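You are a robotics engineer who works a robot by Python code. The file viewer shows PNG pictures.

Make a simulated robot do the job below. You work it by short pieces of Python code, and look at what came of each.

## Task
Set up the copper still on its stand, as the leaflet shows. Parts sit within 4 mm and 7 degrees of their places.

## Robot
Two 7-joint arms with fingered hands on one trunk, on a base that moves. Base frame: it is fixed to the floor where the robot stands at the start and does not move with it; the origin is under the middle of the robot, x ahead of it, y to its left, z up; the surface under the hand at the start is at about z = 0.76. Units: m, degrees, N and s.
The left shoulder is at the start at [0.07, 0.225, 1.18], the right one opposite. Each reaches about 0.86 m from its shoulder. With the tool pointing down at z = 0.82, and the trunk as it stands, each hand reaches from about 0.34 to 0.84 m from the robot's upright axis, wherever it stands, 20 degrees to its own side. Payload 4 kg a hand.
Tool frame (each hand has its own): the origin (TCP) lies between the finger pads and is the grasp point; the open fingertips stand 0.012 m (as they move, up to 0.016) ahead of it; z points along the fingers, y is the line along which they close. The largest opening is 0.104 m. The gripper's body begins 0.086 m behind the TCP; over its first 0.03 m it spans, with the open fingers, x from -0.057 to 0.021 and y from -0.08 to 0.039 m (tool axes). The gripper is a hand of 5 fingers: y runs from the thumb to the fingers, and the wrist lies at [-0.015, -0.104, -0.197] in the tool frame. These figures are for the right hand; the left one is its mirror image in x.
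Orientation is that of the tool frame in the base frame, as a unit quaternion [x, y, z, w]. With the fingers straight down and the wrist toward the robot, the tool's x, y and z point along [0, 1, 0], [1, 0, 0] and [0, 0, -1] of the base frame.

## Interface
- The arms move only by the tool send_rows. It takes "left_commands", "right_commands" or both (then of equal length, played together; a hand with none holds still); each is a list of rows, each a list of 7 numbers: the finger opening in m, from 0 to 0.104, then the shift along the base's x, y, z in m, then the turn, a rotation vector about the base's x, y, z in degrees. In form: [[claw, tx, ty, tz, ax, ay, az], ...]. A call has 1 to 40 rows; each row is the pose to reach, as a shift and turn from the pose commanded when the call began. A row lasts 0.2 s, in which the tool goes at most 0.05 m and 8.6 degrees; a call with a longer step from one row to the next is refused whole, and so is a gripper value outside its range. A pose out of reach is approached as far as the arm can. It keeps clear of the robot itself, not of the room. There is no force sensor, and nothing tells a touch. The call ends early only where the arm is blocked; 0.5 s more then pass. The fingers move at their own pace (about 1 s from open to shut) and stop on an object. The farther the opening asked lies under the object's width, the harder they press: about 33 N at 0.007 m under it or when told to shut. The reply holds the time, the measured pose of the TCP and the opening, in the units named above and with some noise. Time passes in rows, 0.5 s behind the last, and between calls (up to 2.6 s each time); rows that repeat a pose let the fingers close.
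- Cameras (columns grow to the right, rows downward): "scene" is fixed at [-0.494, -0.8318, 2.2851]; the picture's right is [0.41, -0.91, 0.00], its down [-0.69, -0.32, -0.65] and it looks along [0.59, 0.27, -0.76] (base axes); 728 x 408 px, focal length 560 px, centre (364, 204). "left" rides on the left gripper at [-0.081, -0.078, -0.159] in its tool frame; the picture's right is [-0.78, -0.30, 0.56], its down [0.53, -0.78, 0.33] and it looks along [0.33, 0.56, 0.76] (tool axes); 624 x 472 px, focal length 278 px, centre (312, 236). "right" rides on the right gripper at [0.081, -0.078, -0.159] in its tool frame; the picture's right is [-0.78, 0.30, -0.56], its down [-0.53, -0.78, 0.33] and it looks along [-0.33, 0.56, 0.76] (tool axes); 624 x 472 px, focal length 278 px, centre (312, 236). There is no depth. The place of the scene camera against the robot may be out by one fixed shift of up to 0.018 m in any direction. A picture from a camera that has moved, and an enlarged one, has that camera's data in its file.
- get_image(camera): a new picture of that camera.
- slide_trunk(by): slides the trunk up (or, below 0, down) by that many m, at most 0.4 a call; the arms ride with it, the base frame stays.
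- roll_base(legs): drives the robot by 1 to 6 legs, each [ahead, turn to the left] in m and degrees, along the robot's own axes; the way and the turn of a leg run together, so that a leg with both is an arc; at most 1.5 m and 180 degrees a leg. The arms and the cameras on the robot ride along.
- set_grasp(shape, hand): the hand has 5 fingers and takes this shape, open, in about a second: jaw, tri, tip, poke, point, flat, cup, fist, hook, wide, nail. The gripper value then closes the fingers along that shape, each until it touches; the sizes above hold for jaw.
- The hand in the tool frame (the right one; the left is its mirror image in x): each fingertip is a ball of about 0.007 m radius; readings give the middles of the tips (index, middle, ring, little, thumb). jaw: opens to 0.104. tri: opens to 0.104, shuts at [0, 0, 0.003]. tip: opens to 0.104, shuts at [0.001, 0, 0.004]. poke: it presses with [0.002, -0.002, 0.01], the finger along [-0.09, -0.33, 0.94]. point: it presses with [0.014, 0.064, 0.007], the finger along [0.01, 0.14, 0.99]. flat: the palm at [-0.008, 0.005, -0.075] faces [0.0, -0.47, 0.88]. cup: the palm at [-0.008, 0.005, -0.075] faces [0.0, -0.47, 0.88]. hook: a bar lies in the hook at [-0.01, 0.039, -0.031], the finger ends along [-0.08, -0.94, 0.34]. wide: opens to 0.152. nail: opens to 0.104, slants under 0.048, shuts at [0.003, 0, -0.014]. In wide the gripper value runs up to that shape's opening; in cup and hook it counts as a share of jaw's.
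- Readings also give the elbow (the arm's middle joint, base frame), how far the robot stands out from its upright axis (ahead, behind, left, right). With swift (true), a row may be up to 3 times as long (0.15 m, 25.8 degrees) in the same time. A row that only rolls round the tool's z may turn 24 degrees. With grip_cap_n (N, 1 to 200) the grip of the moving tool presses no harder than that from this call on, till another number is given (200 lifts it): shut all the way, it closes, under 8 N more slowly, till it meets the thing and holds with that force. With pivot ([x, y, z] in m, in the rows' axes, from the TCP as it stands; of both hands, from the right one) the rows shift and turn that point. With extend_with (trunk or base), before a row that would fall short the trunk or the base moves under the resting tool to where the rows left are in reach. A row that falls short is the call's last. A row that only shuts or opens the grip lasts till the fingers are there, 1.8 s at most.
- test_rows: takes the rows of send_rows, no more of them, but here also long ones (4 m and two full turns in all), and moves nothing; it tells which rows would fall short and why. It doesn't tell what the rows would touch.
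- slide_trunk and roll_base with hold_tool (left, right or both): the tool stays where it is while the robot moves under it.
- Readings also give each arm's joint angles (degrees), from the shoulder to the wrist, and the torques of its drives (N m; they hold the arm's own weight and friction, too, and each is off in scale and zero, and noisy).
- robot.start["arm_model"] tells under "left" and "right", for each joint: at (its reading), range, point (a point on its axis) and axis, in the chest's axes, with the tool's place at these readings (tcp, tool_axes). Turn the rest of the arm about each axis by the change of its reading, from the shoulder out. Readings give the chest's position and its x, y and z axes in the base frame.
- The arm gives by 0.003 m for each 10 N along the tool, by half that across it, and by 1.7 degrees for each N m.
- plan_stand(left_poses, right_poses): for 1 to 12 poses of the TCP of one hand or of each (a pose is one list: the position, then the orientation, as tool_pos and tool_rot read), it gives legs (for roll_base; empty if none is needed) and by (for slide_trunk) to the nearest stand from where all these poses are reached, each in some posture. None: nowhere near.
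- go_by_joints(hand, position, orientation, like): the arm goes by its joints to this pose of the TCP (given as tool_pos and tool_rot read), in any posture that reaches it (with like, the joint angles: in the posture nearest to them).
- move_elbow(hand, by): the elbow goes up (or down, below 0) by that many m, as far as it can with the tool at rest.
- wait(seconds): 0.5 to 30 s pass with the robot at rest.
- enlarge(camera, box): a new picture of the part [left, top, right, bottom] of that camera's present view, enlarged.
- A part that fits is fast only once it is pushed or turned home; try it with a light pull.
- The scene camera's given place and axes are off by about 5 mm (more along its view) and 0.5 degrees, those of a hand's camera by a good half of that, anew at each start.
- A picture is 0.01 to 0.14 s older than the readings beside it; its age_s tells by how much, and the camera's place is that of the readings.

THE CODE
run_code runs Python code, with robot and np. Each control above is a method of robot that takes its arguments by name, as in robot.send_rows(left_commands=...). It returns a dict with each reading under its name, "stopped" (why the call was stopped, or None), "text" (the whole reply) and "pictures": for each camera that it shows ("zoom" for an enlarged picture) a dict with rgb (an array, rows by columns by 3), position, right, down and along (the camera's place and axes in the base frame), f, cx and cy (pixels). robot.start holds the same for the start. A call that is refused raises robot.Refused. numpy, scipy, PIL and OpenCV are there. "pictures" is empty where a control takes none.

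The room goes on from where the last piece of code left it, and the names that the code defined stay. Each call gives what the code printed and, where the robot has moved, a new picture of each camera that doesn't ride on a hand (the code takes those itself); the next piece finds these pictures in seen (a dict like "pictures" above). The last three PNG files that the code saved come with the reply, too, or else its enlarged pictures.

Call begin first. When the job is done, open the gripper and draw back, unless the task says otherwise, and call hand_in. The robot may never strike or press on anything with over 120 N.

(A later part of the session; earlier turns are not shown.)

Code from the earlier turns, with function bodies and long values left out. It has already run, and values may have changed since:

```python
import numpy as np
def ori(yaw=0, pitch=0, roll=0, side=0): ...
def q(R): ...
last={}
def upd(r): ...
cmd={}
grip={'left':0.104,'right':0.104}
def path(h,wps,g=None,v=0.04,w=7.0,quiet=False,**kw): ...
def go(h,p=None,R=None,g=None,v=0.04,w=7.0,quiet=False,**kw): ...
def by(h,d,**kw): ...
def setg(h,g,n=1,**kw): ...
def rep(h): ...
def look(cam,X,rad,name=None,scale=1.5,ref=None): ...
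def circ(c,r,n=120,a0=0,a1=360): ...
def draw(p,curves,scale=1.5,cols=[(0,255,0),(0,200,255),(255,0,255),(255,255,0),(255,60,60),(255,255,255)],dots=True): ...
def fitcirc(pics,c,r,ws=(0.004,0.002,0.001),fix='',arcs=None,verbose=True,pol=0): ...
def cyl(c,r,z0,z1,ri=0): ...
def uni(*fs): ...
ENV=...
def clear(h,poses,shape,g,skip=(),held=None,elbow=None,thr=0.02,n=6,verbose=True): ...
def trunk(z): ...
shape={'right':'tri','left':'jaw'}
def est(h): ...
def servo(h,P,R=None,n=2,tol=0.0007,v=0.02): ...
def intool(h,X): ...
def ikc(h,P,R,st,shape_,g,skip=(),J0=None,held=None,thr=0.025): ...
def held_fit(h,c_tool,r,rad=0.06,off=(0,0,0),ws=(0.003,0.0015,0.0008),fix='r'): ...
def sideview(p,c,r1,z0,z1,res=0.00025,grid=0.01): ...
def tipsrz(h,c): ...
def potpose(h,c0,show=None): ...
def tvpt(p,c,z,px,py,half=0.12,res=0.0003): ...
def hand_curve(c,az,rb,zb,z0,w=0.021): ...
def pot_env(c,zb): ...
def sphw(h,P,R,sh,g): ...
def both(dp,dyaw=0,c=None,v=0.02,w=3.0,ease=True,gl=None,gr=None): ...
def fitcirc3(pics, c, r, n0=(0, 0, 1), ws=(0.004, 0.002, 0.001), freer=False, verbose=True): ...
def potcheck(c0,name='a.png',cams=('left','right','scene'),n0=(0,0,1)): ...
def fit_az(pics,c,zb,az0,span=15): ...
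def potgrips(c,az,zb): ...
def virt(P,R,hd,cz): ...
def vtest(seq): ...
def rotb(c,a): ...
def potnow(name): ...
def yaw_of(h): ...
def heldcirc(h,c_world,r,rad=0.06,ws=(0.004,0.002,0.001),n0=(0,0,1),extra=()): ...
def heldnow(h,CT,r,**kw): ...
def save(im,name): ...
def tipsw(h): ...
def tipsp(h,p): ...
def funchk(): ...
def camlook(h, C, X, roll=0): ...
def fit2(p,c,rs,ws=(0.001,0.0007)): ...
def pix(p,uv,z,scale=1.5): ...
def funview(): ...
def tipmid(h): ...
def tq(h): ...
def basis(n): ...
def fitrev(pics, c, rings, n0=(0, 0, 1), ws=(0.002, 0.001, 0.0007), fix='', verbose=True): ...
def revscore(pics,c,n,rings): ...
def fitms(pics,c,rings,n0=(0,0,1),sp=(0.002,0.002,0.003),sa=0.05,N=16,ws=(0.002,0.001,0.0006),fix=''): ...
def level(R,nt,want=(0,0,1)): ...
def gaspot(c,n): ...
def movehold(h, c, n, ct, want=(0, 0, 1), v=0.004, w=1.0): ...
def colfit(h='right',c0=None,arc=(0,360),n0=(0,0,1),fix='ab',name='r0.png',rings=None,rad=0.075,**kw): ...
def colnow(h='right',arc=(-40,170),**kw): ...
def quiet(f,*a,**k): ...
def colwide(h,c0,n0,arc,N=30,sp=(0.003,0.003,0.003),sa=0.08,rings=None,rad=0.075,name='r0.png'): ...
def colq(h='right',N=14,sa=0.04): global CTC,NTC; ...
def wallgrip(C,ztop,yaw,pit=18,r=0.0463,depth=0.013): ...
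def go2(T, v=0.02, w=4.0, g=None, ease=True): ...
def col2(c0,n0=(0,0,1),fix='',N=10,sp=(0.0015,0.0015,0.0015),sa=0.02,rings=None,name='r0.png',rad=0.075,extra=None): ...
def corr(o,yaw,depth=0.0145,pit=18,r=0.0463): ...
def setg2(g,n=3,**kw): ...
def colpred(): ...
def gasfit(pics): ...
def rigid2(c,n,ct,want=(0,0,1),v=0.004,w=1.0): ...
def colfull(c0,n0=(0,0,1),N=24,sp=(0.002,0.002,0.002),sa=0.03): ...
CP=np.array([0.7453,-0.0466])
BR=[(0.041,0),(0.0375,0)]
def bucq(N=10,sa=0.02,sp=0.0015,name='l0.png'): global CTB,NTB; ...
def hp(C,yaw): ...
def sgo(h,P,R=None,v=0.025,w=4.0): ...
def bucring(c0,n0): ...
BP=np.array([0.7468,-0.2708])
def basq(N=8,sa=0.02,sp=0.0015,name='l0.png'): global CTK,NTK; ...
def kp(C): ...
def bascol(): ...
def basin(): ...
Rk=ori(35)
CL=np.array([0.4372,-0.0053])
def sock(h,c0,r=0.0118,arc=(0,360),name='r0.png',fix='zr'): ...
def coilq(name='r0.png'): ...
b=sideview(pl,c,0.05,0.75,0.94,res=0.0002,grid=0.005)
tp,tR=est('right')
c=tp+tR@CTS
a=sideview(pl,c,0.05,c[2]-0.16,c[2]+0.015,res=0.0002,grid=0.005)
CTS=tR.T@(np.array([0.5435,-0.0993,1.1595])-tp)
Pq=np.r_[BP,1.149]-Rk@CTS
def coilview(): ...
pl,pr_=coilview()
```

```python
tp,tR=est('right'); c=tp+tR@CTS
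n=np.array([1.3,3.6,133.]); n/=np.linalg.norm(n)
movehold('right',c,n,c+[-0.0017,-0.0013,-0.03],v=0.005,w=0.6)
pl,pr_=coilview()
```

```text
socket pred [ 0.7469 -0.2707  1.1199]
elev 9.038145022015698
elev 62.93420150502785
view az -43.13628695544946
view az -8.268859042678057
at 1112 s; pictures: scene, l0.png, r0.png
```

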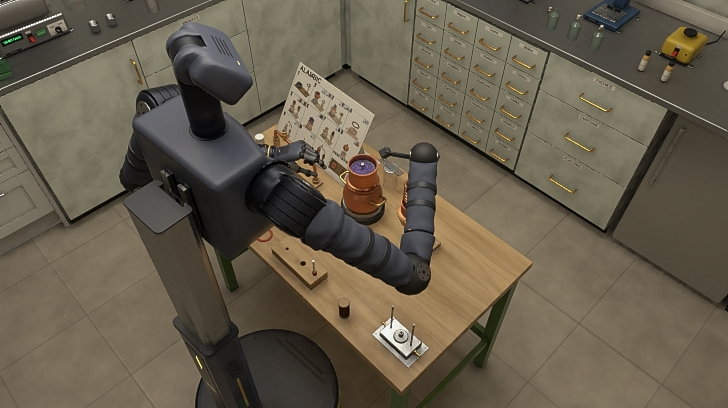

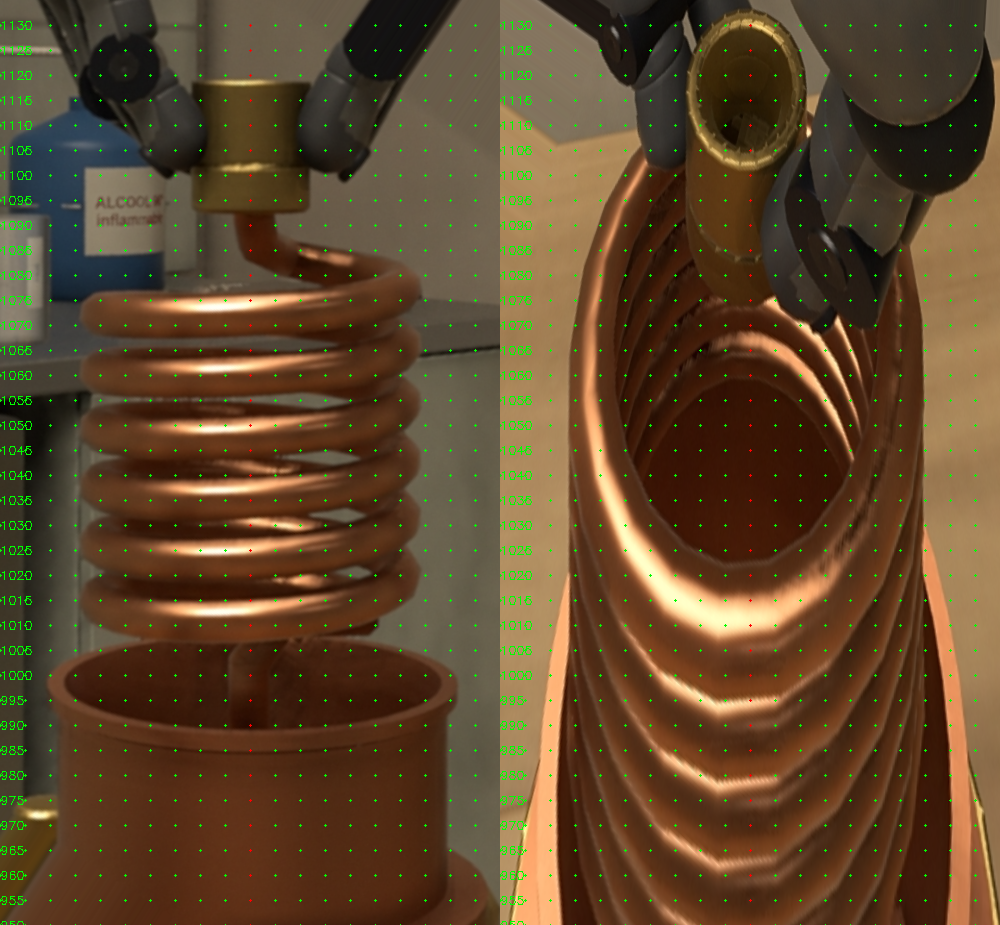

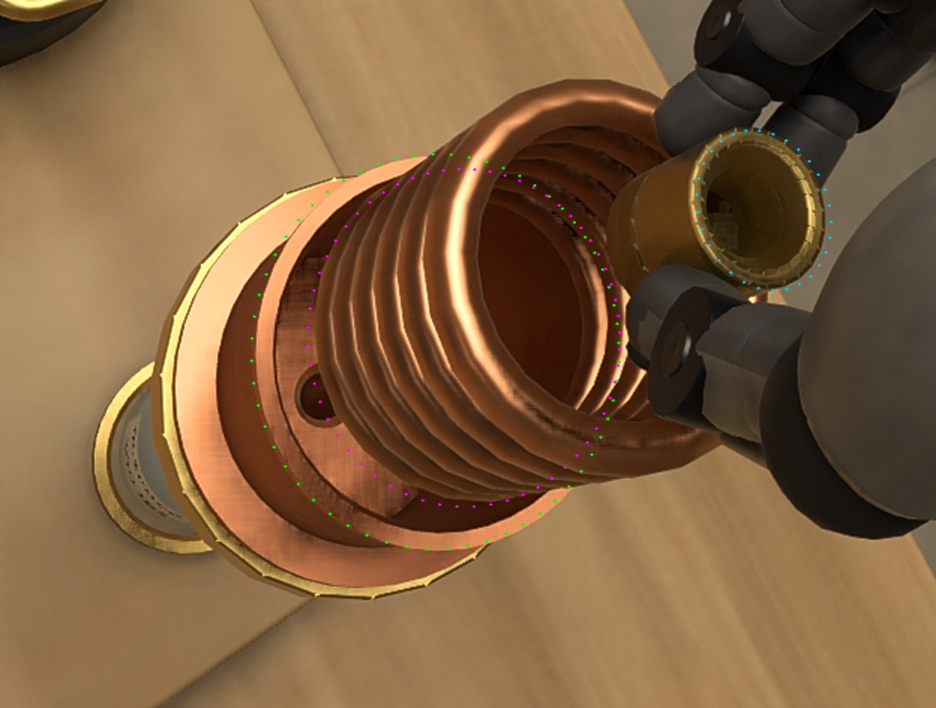

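```python
by('right',[0.0006,-0.0015,-0.004],v=0.002,quiet=True)
by('right',[0,0,-0.060],v=0.005,quiet=True); upd(robot.wait(seconds=0.5))
pl,pr_=coilview()
```

```text
socket pred [ 0.7456 -0.2712  1.0554]
elev 16.57446073538185
elev 62.62429765036827
view az -43.136286737076546
view az -7.9502456897880975
at 1117 s; pictures: scene, l0.png, r0.png
```

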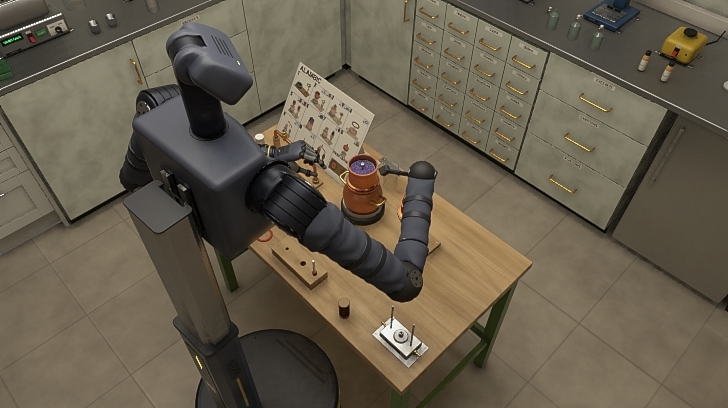

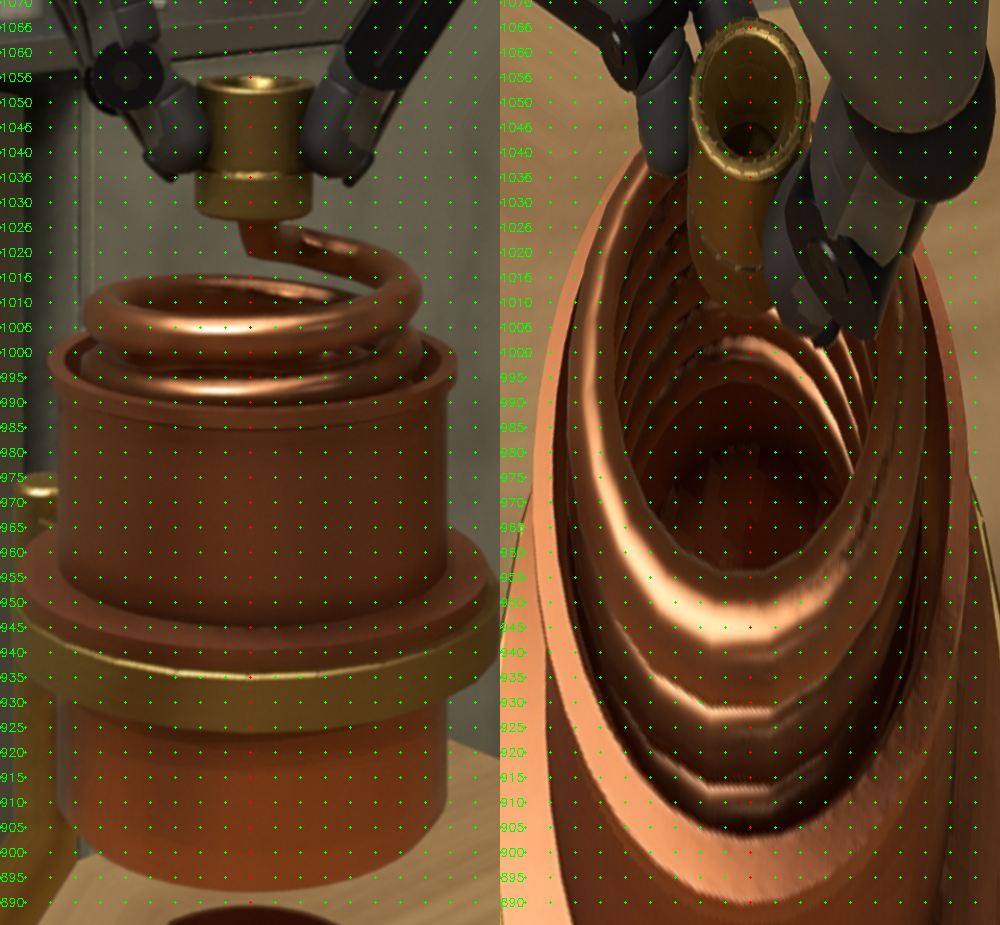

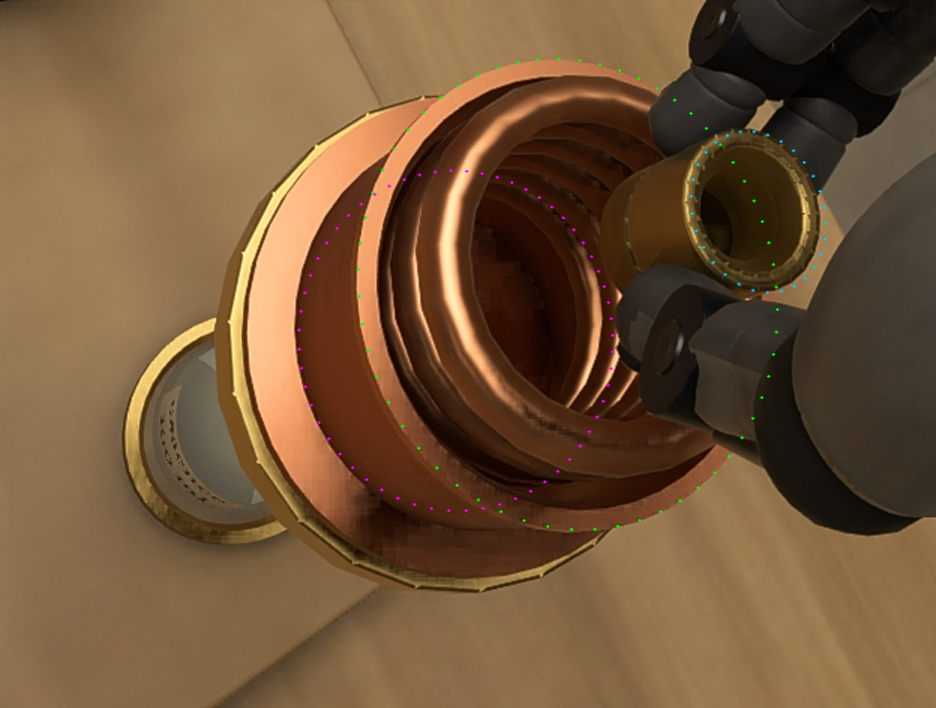

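```python
clear('left',[cmd['left'],(np.array([0.55,-0.03,0.93]),cmd['left'][1])],'tip',0.032,skip=('coil',),thr=0.05)
go('left',[0.55,-0.03,0.93],v=0.025)
ims=[]
for dz in (0.012,0.009):
    by('right',[0,0,-dz],v=0.002,quiet=True); upd(robot.wait(seconds=0.5))
    tp,tR=est('right'); print('socket pred',tp+tR@CTS,last['right_fingertips'][0],last['right_fingertips'][4],tq('right'))
    pl=look('left',np.r_[BP,0.965],0.10); ims.append(sideview(pl,BP,0.05,0.865,1.06,res=0.0002,grid=0.005))
save(np.hstack([i[:970] for i in ims]),'l0.png')
```

```text
clear: free
left pos [ 0.5497 -0.0305  0.9299] err mm [-0.3 -0.5 -0.1] rot err [ 0.  -0.2 -0.1] gap 0.032 J [-18.9, 12.1, -9.2, 84.7, 123.2, -48.3, -124.7] elb [0.1379 0.1619 1.1215]
socket pred [ 0.7446 -0.2712  1.0438] [0.0079, 0.0161, 0.0027] [-0.0005, -0.013, 0.0022] [10.54  3.13  6.64  4.34 -0.01  0.8   0.06]
elev 0.4761325962441605
socket pred [ 0.7448 -0.2721  1.0361] [0.0083, 0.0173, 0.0037] [-0.0005, -0.013, 0.0022] [10.84  3.46  6.63  4.4  -0.02  0.79  0.03]
elev 0.47616112000014144
at 1122 s; pictures: scene, l0.png
```

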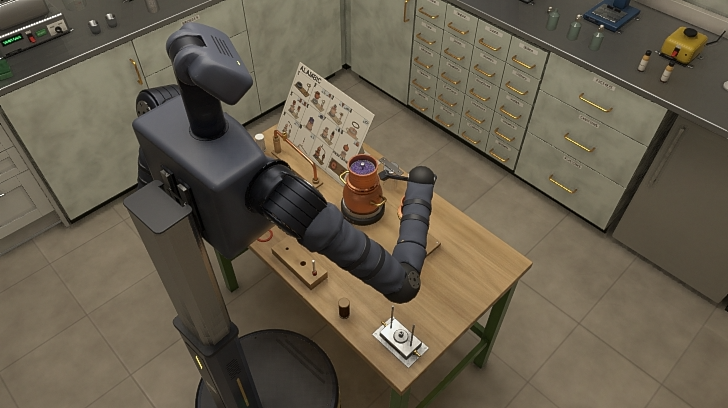

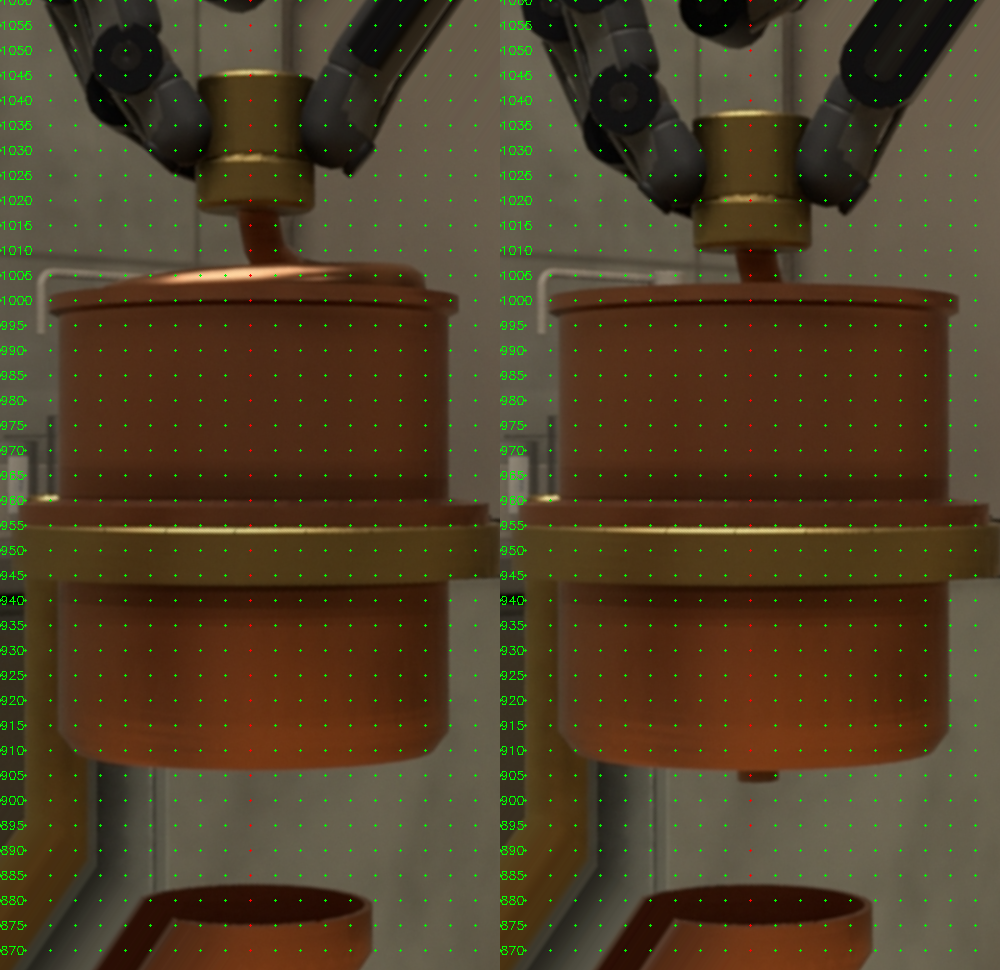

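```python
ims=[]
for dz in (0.005,0.003,0.003):
    by('right',[0.0004,0,-dz],v=0.0015,quiet=True); upd(robot.wait(seconds=0.5))
    tp,tR=est('right'); print('socket pred',tp+tR@CTS,tq('right'))
    pl=look('left',np.r_[BP,0.965],0.10); ims.append(sideview(pl,BP,0.045,0.865,1.06,res=0.0002,grid=0.005))
save(np.hstack([i[:970] for i in ims]),'l0.png')
```

```text
socket pred [ 0.7464 -0.2714  1.0296] [10.79  3.09  6.64  4.38  0.01  0.78  0.04]
elev 0.4761352466713098
socket pred [ 0.7467 -0.2718  1.0273] [10.39  3.47  6.38  4.24  0.02  0.8   0.02]
elev 0.47614309907597396
socket pred [ 0.7473 -0.2719  1.026 ] [8.97 3.6  4.87 3.3  0.02 0.43 0.02]
elev 0.43498068901738196
at 1127 s; pictures: scene, l0.png
```

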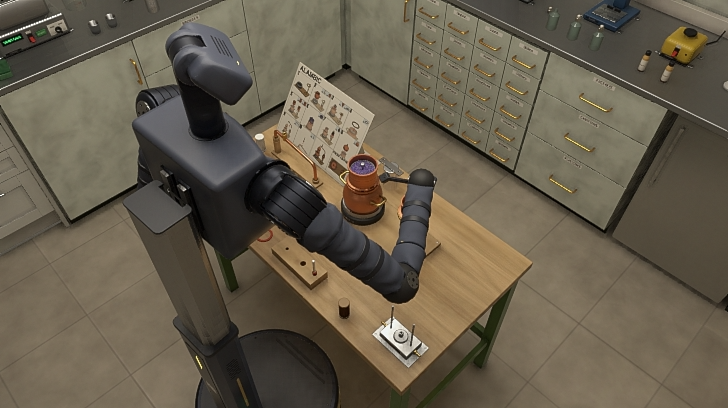

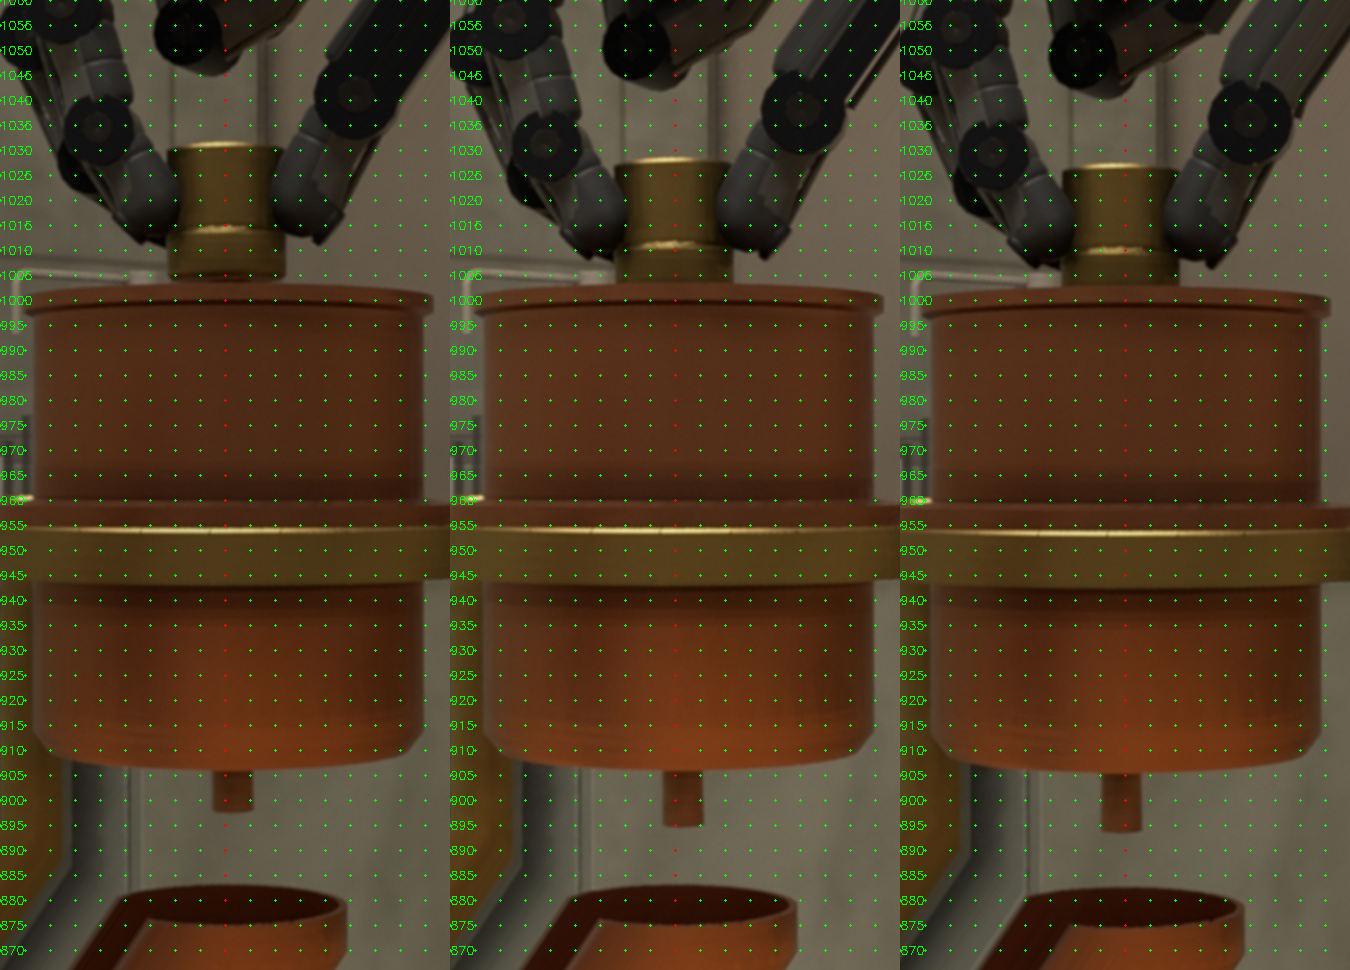

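```python
by('right',[-0.0006,-0.0003,0.0005],v=0.001,quiet=True)
setg('right',0.024,n=2,quiet=True); setg('right',0.032,n=2,quiet=True); setg('right',0.042,n=2,quiet=True)
by('right',[0,0,0.03],v=0.008,quiet=True); by('right',[0.02,-0.01,0.05],v=0.02,quiet=True)
pl=look('left',np.r_[BP,0.965],0.10); save(sideview(pl,BP,0.055,0.865,1.06,res=0.0002,grid=0.005),'l0.png')
pr_=look('right',np.r_[BP,1.0],0.055)
cc,_,cv2_=fitms([pr_],np.r_[BP,0.9998],BR,fix='abz',N=6)
x=fitcirc([pr_],np.r_[BP,1.026],0.0118,ws=(0.002,0.001,0.0007),fix='zr'); print('socket-bucket',x[:3]-cc)
save(draw(pr_,cv2_+[circ(x[:3],x[3],30)]),'r0.png'); SK2=x[:3].copy()
del ENV['coil']; ENV['coil']=uni(cyl(BP,0.034,0.92,0.995),cyl(SK2,0.012,0.99,1.027))
```

```text
elev 0.49406729055307563
fit c [ 0.7455 -0.2708  0.9998] tilt [0. 0.] scores [np.float32(12.0), np.float32(12.0), np.float32(12.0), np.float32(6.3), np.float32(6.2)]
circle [ 0.7466 -0.2705  1.026 ] r 0.0118 med|e| 0.24 inl 0.99
socket-bucket [0.0011 0.0003 0.0262]
at 1132 s; pictures: scene, l0.png, r0.png
```

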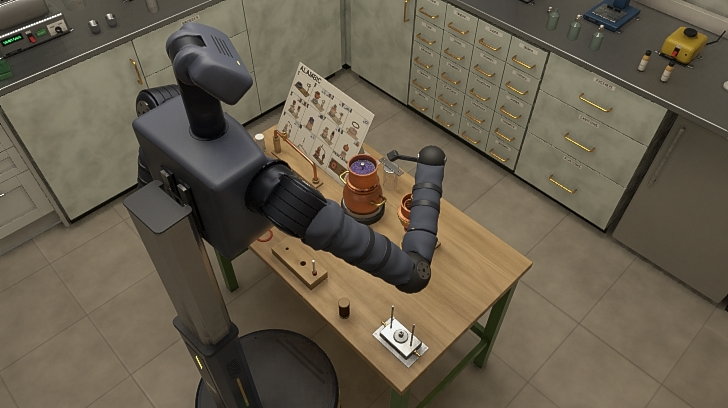

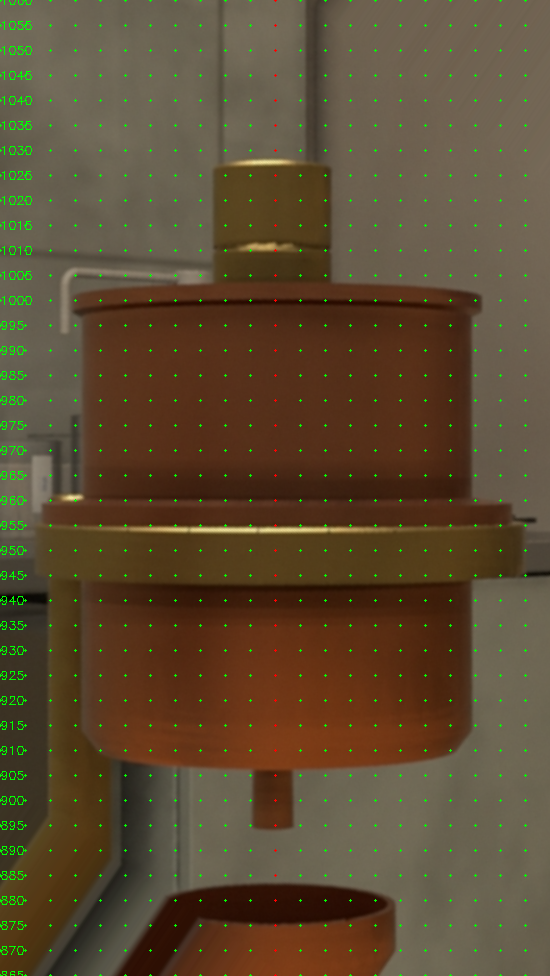

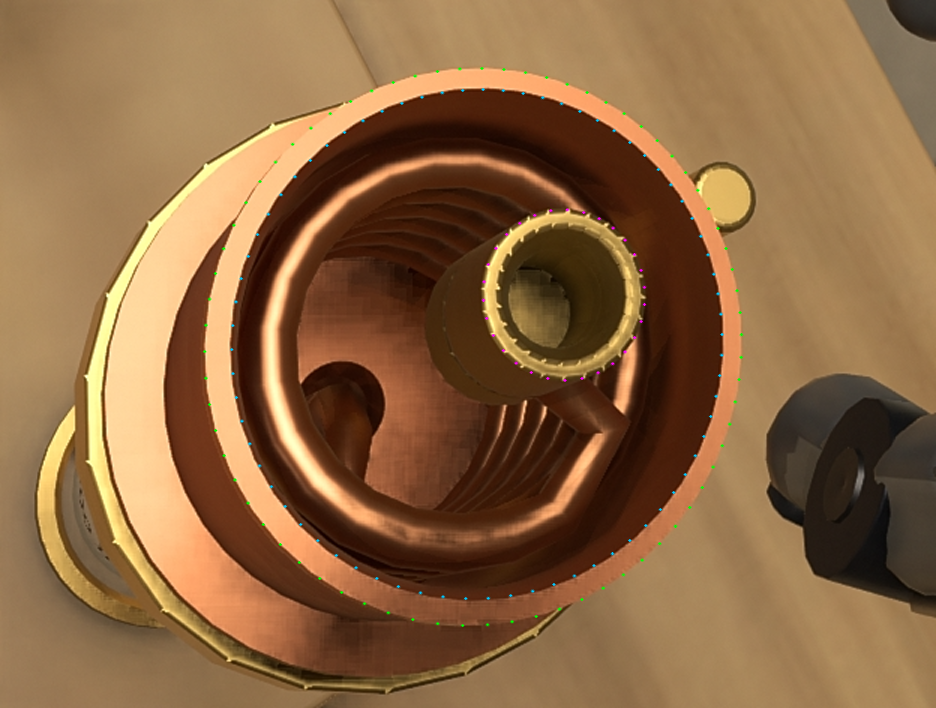

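```python
HO=np.array([0.5609,0.3036])
Rh=ori(0)
path('left',[([0.55,0.05,1.03],ori(-40,35)),(np.r_[HO,1.0],Rh)],v=0.035,w=6)
upd(robot.set_grasp(shape='tri',hand='left')); grip['left']=0.104; shape['left']='tri'
setg('left',0.038,n=3,quiet=True)
path('right',[([0.66,-0.28,1.13],ori(45,10)),([0.56,-0.16,1.10],ori(80,45))],v=0.035,w=6)
trunk(1.35)
go('right',[0.56,0.03,0.95],ori(88,50),v=0.03)
go('left',np.r_[HO,0.90],Rh,v=0.02,quiet=True); servo('left',np.r_[HO,0.90],Rh)
pl=look('left',np.r_[HO,0.82],0.075,'l0.png'); pr_=look('right',np.r_[HO,0.81],0.075)
save(sideview(pr_,HO,0.07,0.74,0.88,res=0.00016,grid=0.005),'r0.png')
```

```text
left pos [0.5608 0.304  1.0013] err mm [-0.1  0.4  1.3] rot err [-0.1  0.3 -0.2] gap 0.032 J [-20.8, 37.5, 14.0, 112.3, 40.5, -58.5, -0.8] elb [0.1476 0.3032 1.1876]
right pos [ 0.5611 -0.159   1.1025] err mm [1.1 1.  2.5] rot err [ 0.2 -0.   0.1] gap 0.0399 J [-2.3, 39.3, -24.0, 113.1, 111.3, -44.9, -79.5] elb [ 0.2828 -0.5472  1.1749]
trunk [ 0.1767 -0.1251  1.3509] None
right pos [0.5567 0.0302 0.948 ] err mm [-3.3  0.2 -2. ] rot err [-0.1 -0.1  0.1] gap 0.0399 J [9.9, 11.8, -41.3, 86.8, 104.3, -45.0, -91.7] elb [ 0.3338 -0.3943  1.0313]
servo err mm [ 0.7 -0.6 -0.6] rot [0.3 0.1 0. ]
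elev 21.696453122595468
at 1149 s; pictures: scene, l0.png, r0.png
```

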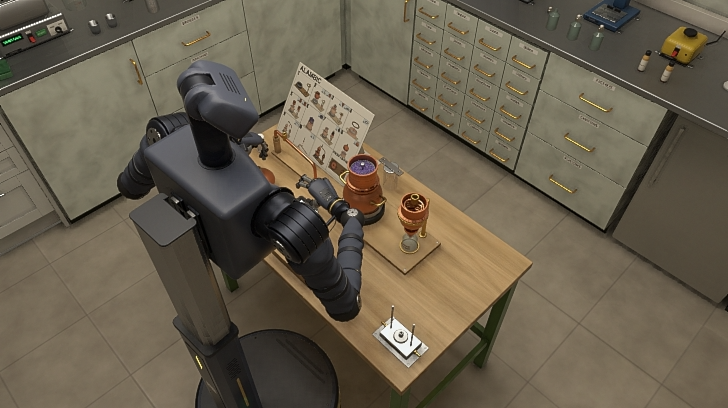

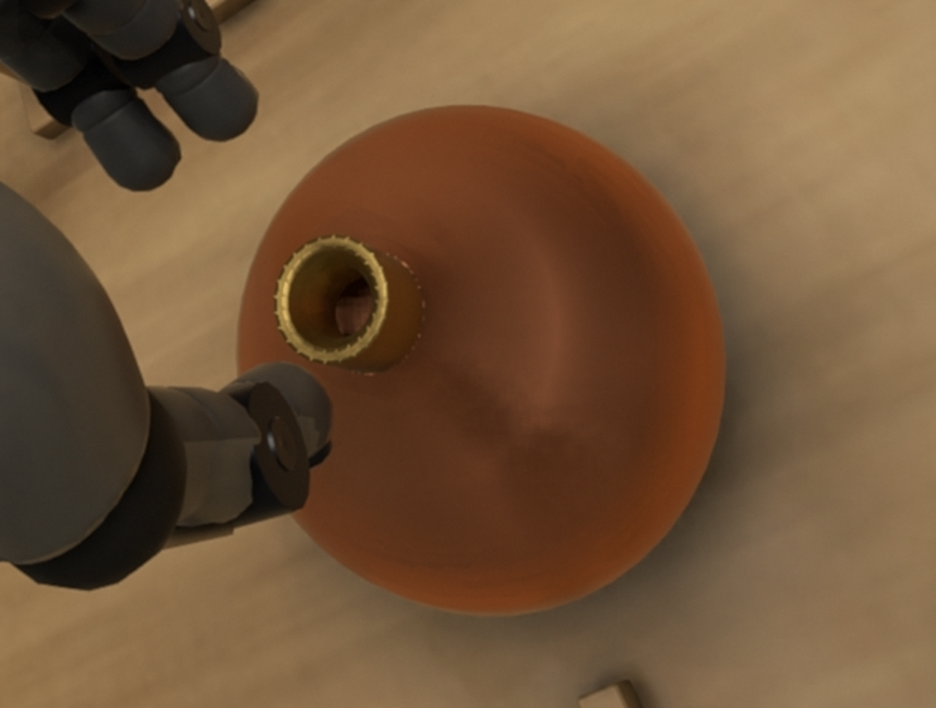

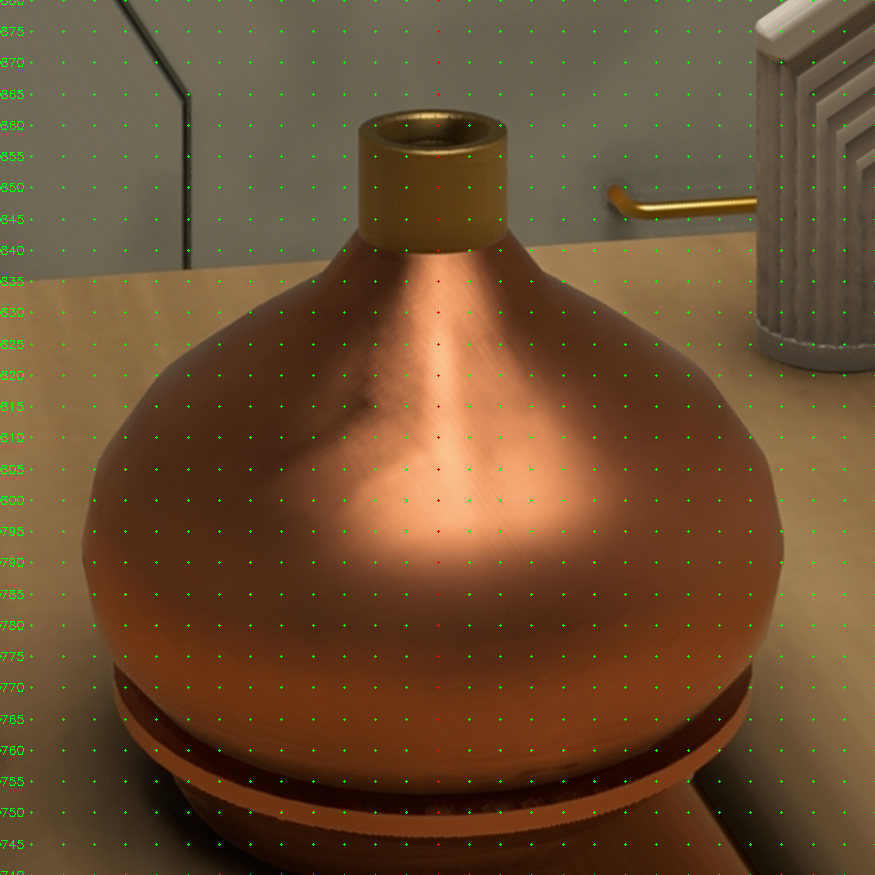

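```python
c,tp,tR=sock('left',np.r_[HO,0.8595],name='l0.png')
want=c+[0,0,-0.011]-tR@np.array([0,0.0008,0.003])
by('left',want-tp,v=0.008,quiet=True); upd(robot.wait(seconds=0.5))
c,tp,tR=sock('left',c,name='l0.png')
want=c+[0,0,-0.011]-tR@np.array([0,0.0008,0.003]); e=want-tp; print(e)
if np.linalg.norm(e)>0.0008: by('left',e*0.8,v=0.001,quiet=True)
for g in (0.028,0.021,0.011):
    setg('left',g,n=3,grip_cap_n=14,quiet=True); print(g,last['left_finger_gap'])
upd(robot.wait(seconds=0.5))
def hoodside(c,name='r0.png',ret=False):
    pr_=look('right',c-[0,0,0.045],0.08); im=sideview(pr_,c,0.07,c[2]-0.12,c[2]+0.02,res=0.00019,grid=0.005)
    if ret: return im
    save(im,name)
c0=c.copy()
by('left',[0,0,0.007],v=0.002,quiet=True); a=hoodside(c0,ret=True); print(last['left_finger_gap'],last['left_fingertips'],tq('left'))
upd(robot.wait(seconds=15)); b=hoodside(c0,ret=True); print(last['left_finger_gap'],last['left_fingertips'])
save(np.hstack([a,b]),'r0.png'); pl=look('left',c0,0.05,'l0.png')
```

```text
circle [0.5604 0.3034 0.8595] r 0.0118 med|e| 0.26 inl 0.99
 in tool [ 0.2 -1.2 39.9] tips r,dz [(28.8, 36.0), (28.8, 35.8), (25.7, 37.3)]
circle [0.5605 0.3048 0.8595] r 0.0118 med|e| 0.09 inl 1.00
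 in tool [ 0.4  1.1 -9.1] tips r,dz [(26.6, -12.9), (26.5, -13.1), (28.0, -11.7)]
[0.0003 0.0003 0.0011]
0.028 0.0265
0.021 0.0201
0.011 0.0192
elev 21.7170749242042
0.0179 [[-0.0097, 0.0151, 0.0038], [0.0086, 0.0161, 0.0034], [0.0262, -0.0039, -0.0652], [0.0367, -0.005, -0.0701], [-0.0006, -0.0142, 0.0021]] [3.85 9.22 5.23 5.67 0.08 1.02 0.02]
elev 21.703918846845934
0.017 [[-0.0083, 0.0148, 0.0033], [0.008, 0.0169, 0.0027], [0.0262, -0.0039, -0.0652], [0.0367, -0.005, -0.0701], [-0.0014, -0.0151, 0.0028]]
at 1171 s; pictures: scene, r0.png, l0.png
```

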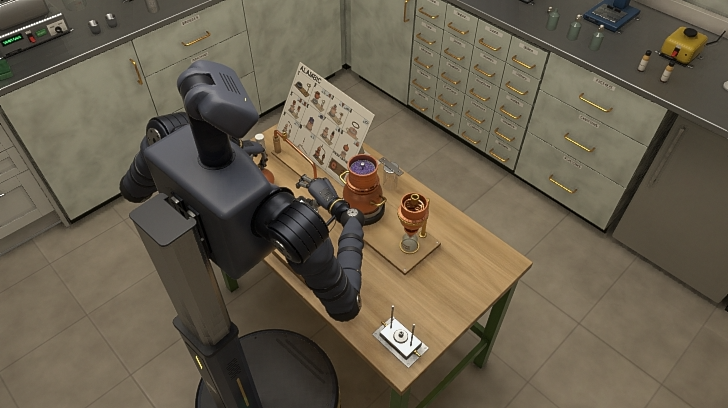

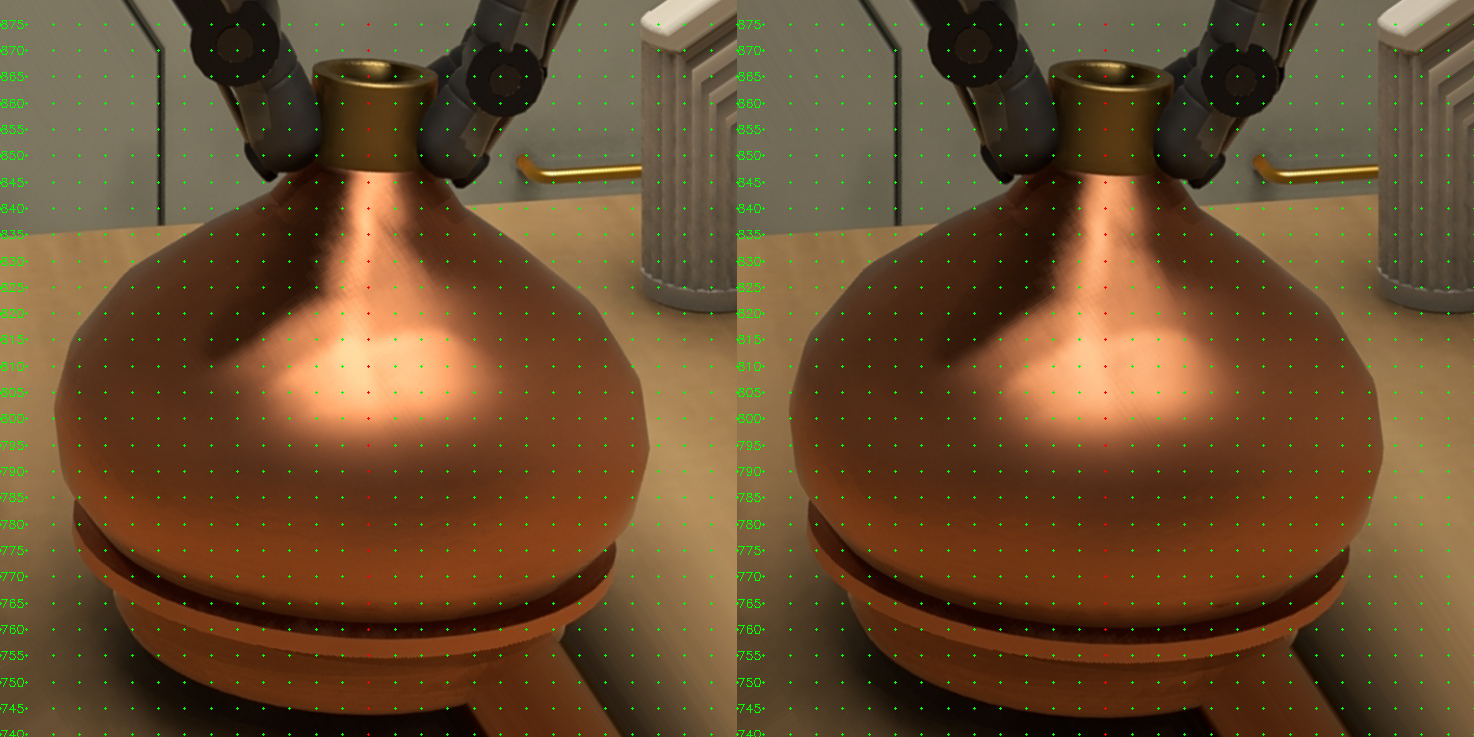

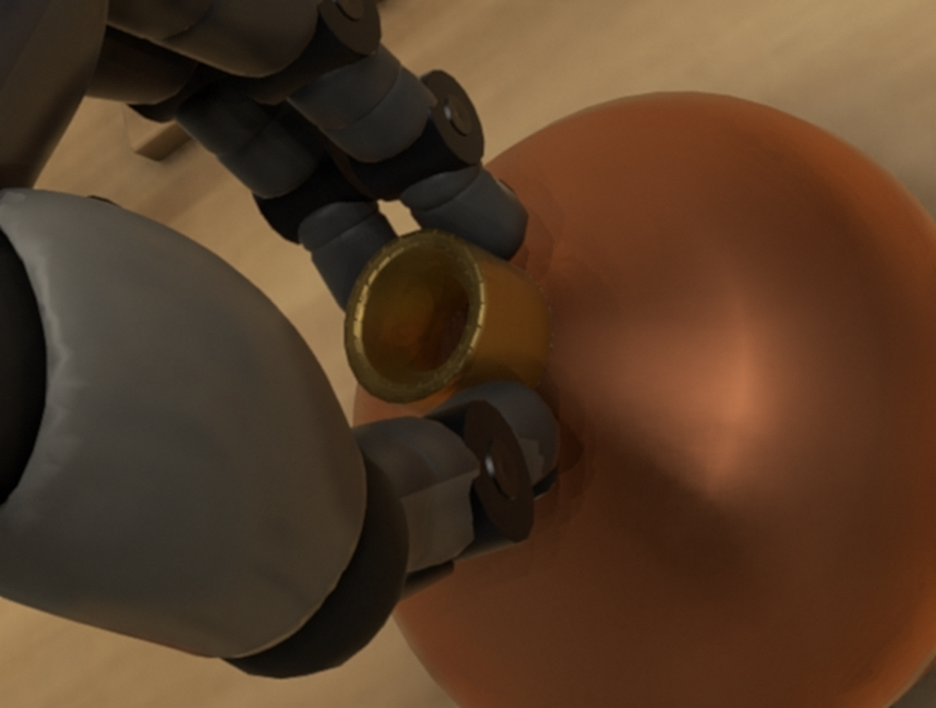

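```python
go('right',[0.55,-0.20,0.93],ori(65,55),v=0.04,quiet=True)
tp,tR=est('left'); CTH=tR.T@(c0+[0.0012,0,0.0058]-tp); NTH=tR.T@np.array([0.06,0,1.]); NTH/=np.linalg.norm(NTH); print(CTH,NTH)
sgo('left',cmd['left'][0]+[0,0,0.10],level(ori(-3),NTH),v=0.015,w=1.5)
trunk(1.44)
Rh=level(ori(-15),NTH)
sgo('left',np.array([0.64,0.08,1.125])-Rh@CTH,Rh,v=0.02,w=2)
sgo('left',np.r_[CP,1.125]-Rh@CTH,Rh,v=0.015,w=2); upd(robot.wait(seconds=0.5)); rep('left'); rep('right')
def hoodview():
    tp,tR=est('left'); c=tp+tR@CTH; print('pred',c,last['left_finger_gap'])
    pr_=look('right',np.r_[CP,c[2]-0.07],0.095); a=sideview(pr_,CP,0.07,c[2]-0.16,c[2]+0.015,res=0.0002,grid=0.005)
    pl=look('left',np.r_[CP,c[2]-0.06],0.075); b=sideview(pl,CP,0.07,c[2]-0.16,c[2]+0.015,res=0.0002,grid=0.005)
    for p in (pr_,pl): d_=np.r_[CP,0]-p['position']; print('view az',np.degrees(np.arctan2(d_[1],d_[0])))
    save(np.hstack([a,b]),'r0.png'); s=look('scene',np.r_[CP,c[2]-0.07],0.09); 
    save(sideview(s,CP,0.07,c[2]-0.19,c[2]+0.015,res=0.0002,grid=0.005),'s0.png'); return pl,pr_
pl,pr_=hoodview()
```

```text
[ 0.0019  0.0022 -0.0064] [ 0.0049  0.0566 -0.9984]
trunk [ 0.1767 -0.1239  1.4403] None
left pos [ 0.7453 -0.0489  1.1174] err mm [ 2.2 -1.  -1.1] rot err [ 0.3 -0.1  0.1] gap 0.0179 J [32.7, 11.7, -37.0, 101.2, 14.6, -82.2, 22.9] elb [0.4167 0.1757 1.1769]
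right pos [ 0.5496 -0.2006  1.0227] err mm [-0.3 -0.6  0.3] rot err [0. 0. 0.] gap 0.0399 J [-19.8, 25.8, -10.8, 99.2, 126.7, -49.7, -112.3] elb [ 0.1905 -0.489   1.1528]
pred [ 0.7472 -0.0473  1.1245] 0.0179
elev -0.03348177711551683
elev 61.616376209433845
view az 39.09693613906247
view az 28.49802769262672
elev 44.31272137927351
at 1185 s; pictures: scene, r0.png, s0.png
```

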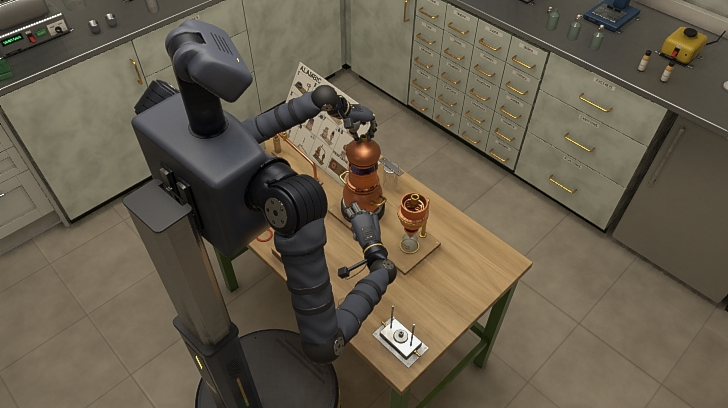

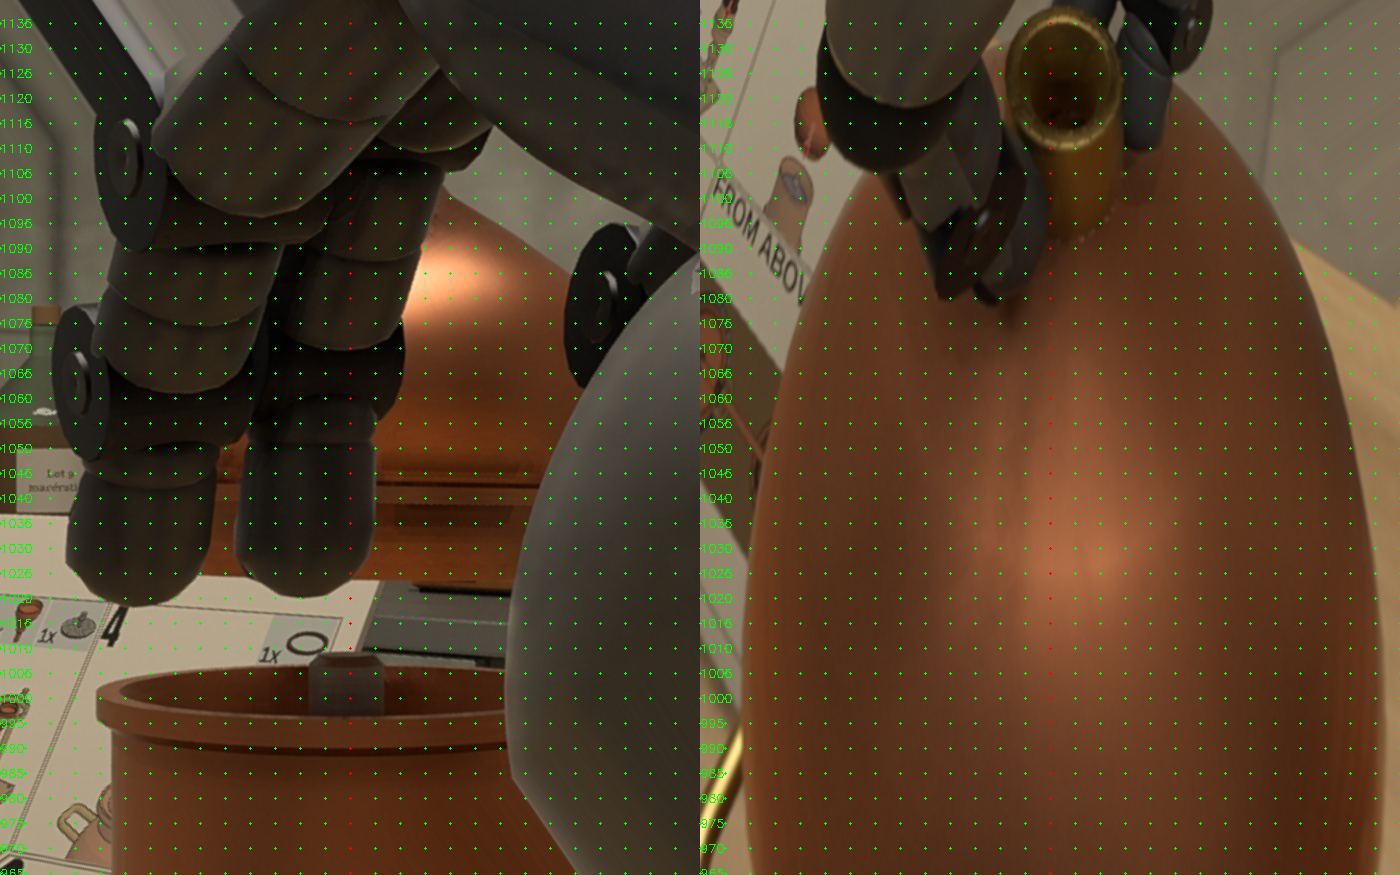

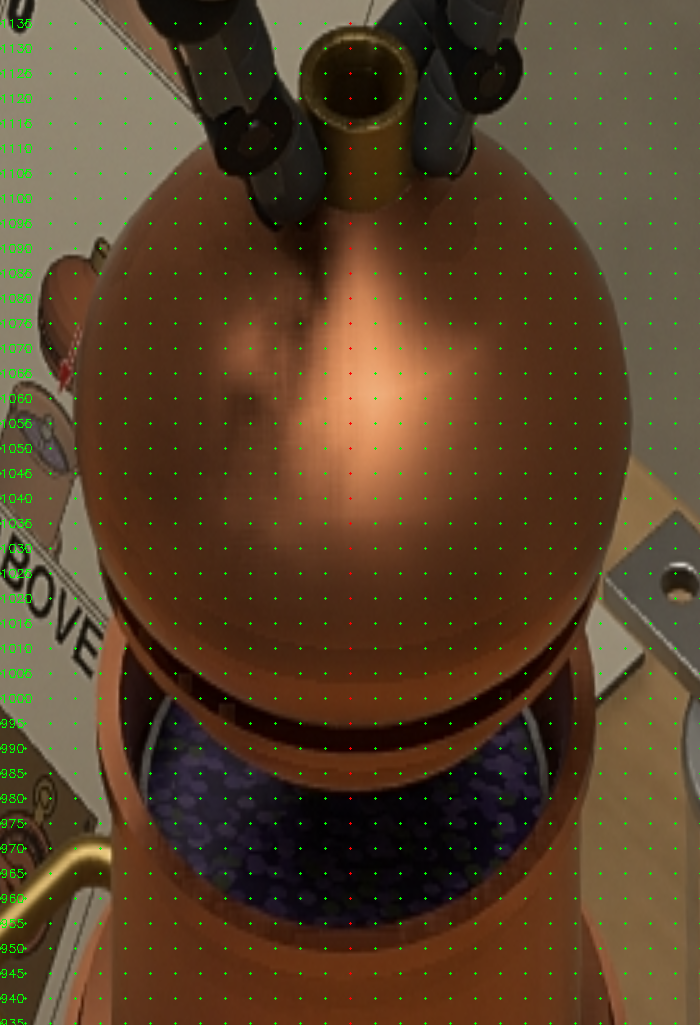

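```python
V1=(np.array([0.56,-0.23,1.0]),ori(38,55)); V2=(np.array([0.68,-0.43,1.03]),ori(66,55))
def hv(c):
    pr_=look('right',np.r_[CP,c[2]-0.07],0.095); d_=np.r_[CP,0]-pr_['position']; print('view az',np.degrees(np.arctan2(d_[1],d_[0])))
    return sideview(pr_,CP,0.065,c[2]-0.15,c[2]+0.012,res=0.00018,grid=0.005),pr_
tp,tR=est('left'); c=tp+tR@CTH
go('right',*V1,v=0.04,w=7,quiet=True); a,p1=hv(c)
path('right',[([0.60,-0.40,1.03],ori(55,55)),V2],v=0.045,w=7,quiet=True); b,p2=hv(c)
save(np.hstack([a,b]),'r0.png')
```

```text
view az 31.280565141286914
elev -3.6402943794419635
view az 67.43916443375116
elev 0.4910820970639228
at 1189 s; pictures: scene, r0.png
```

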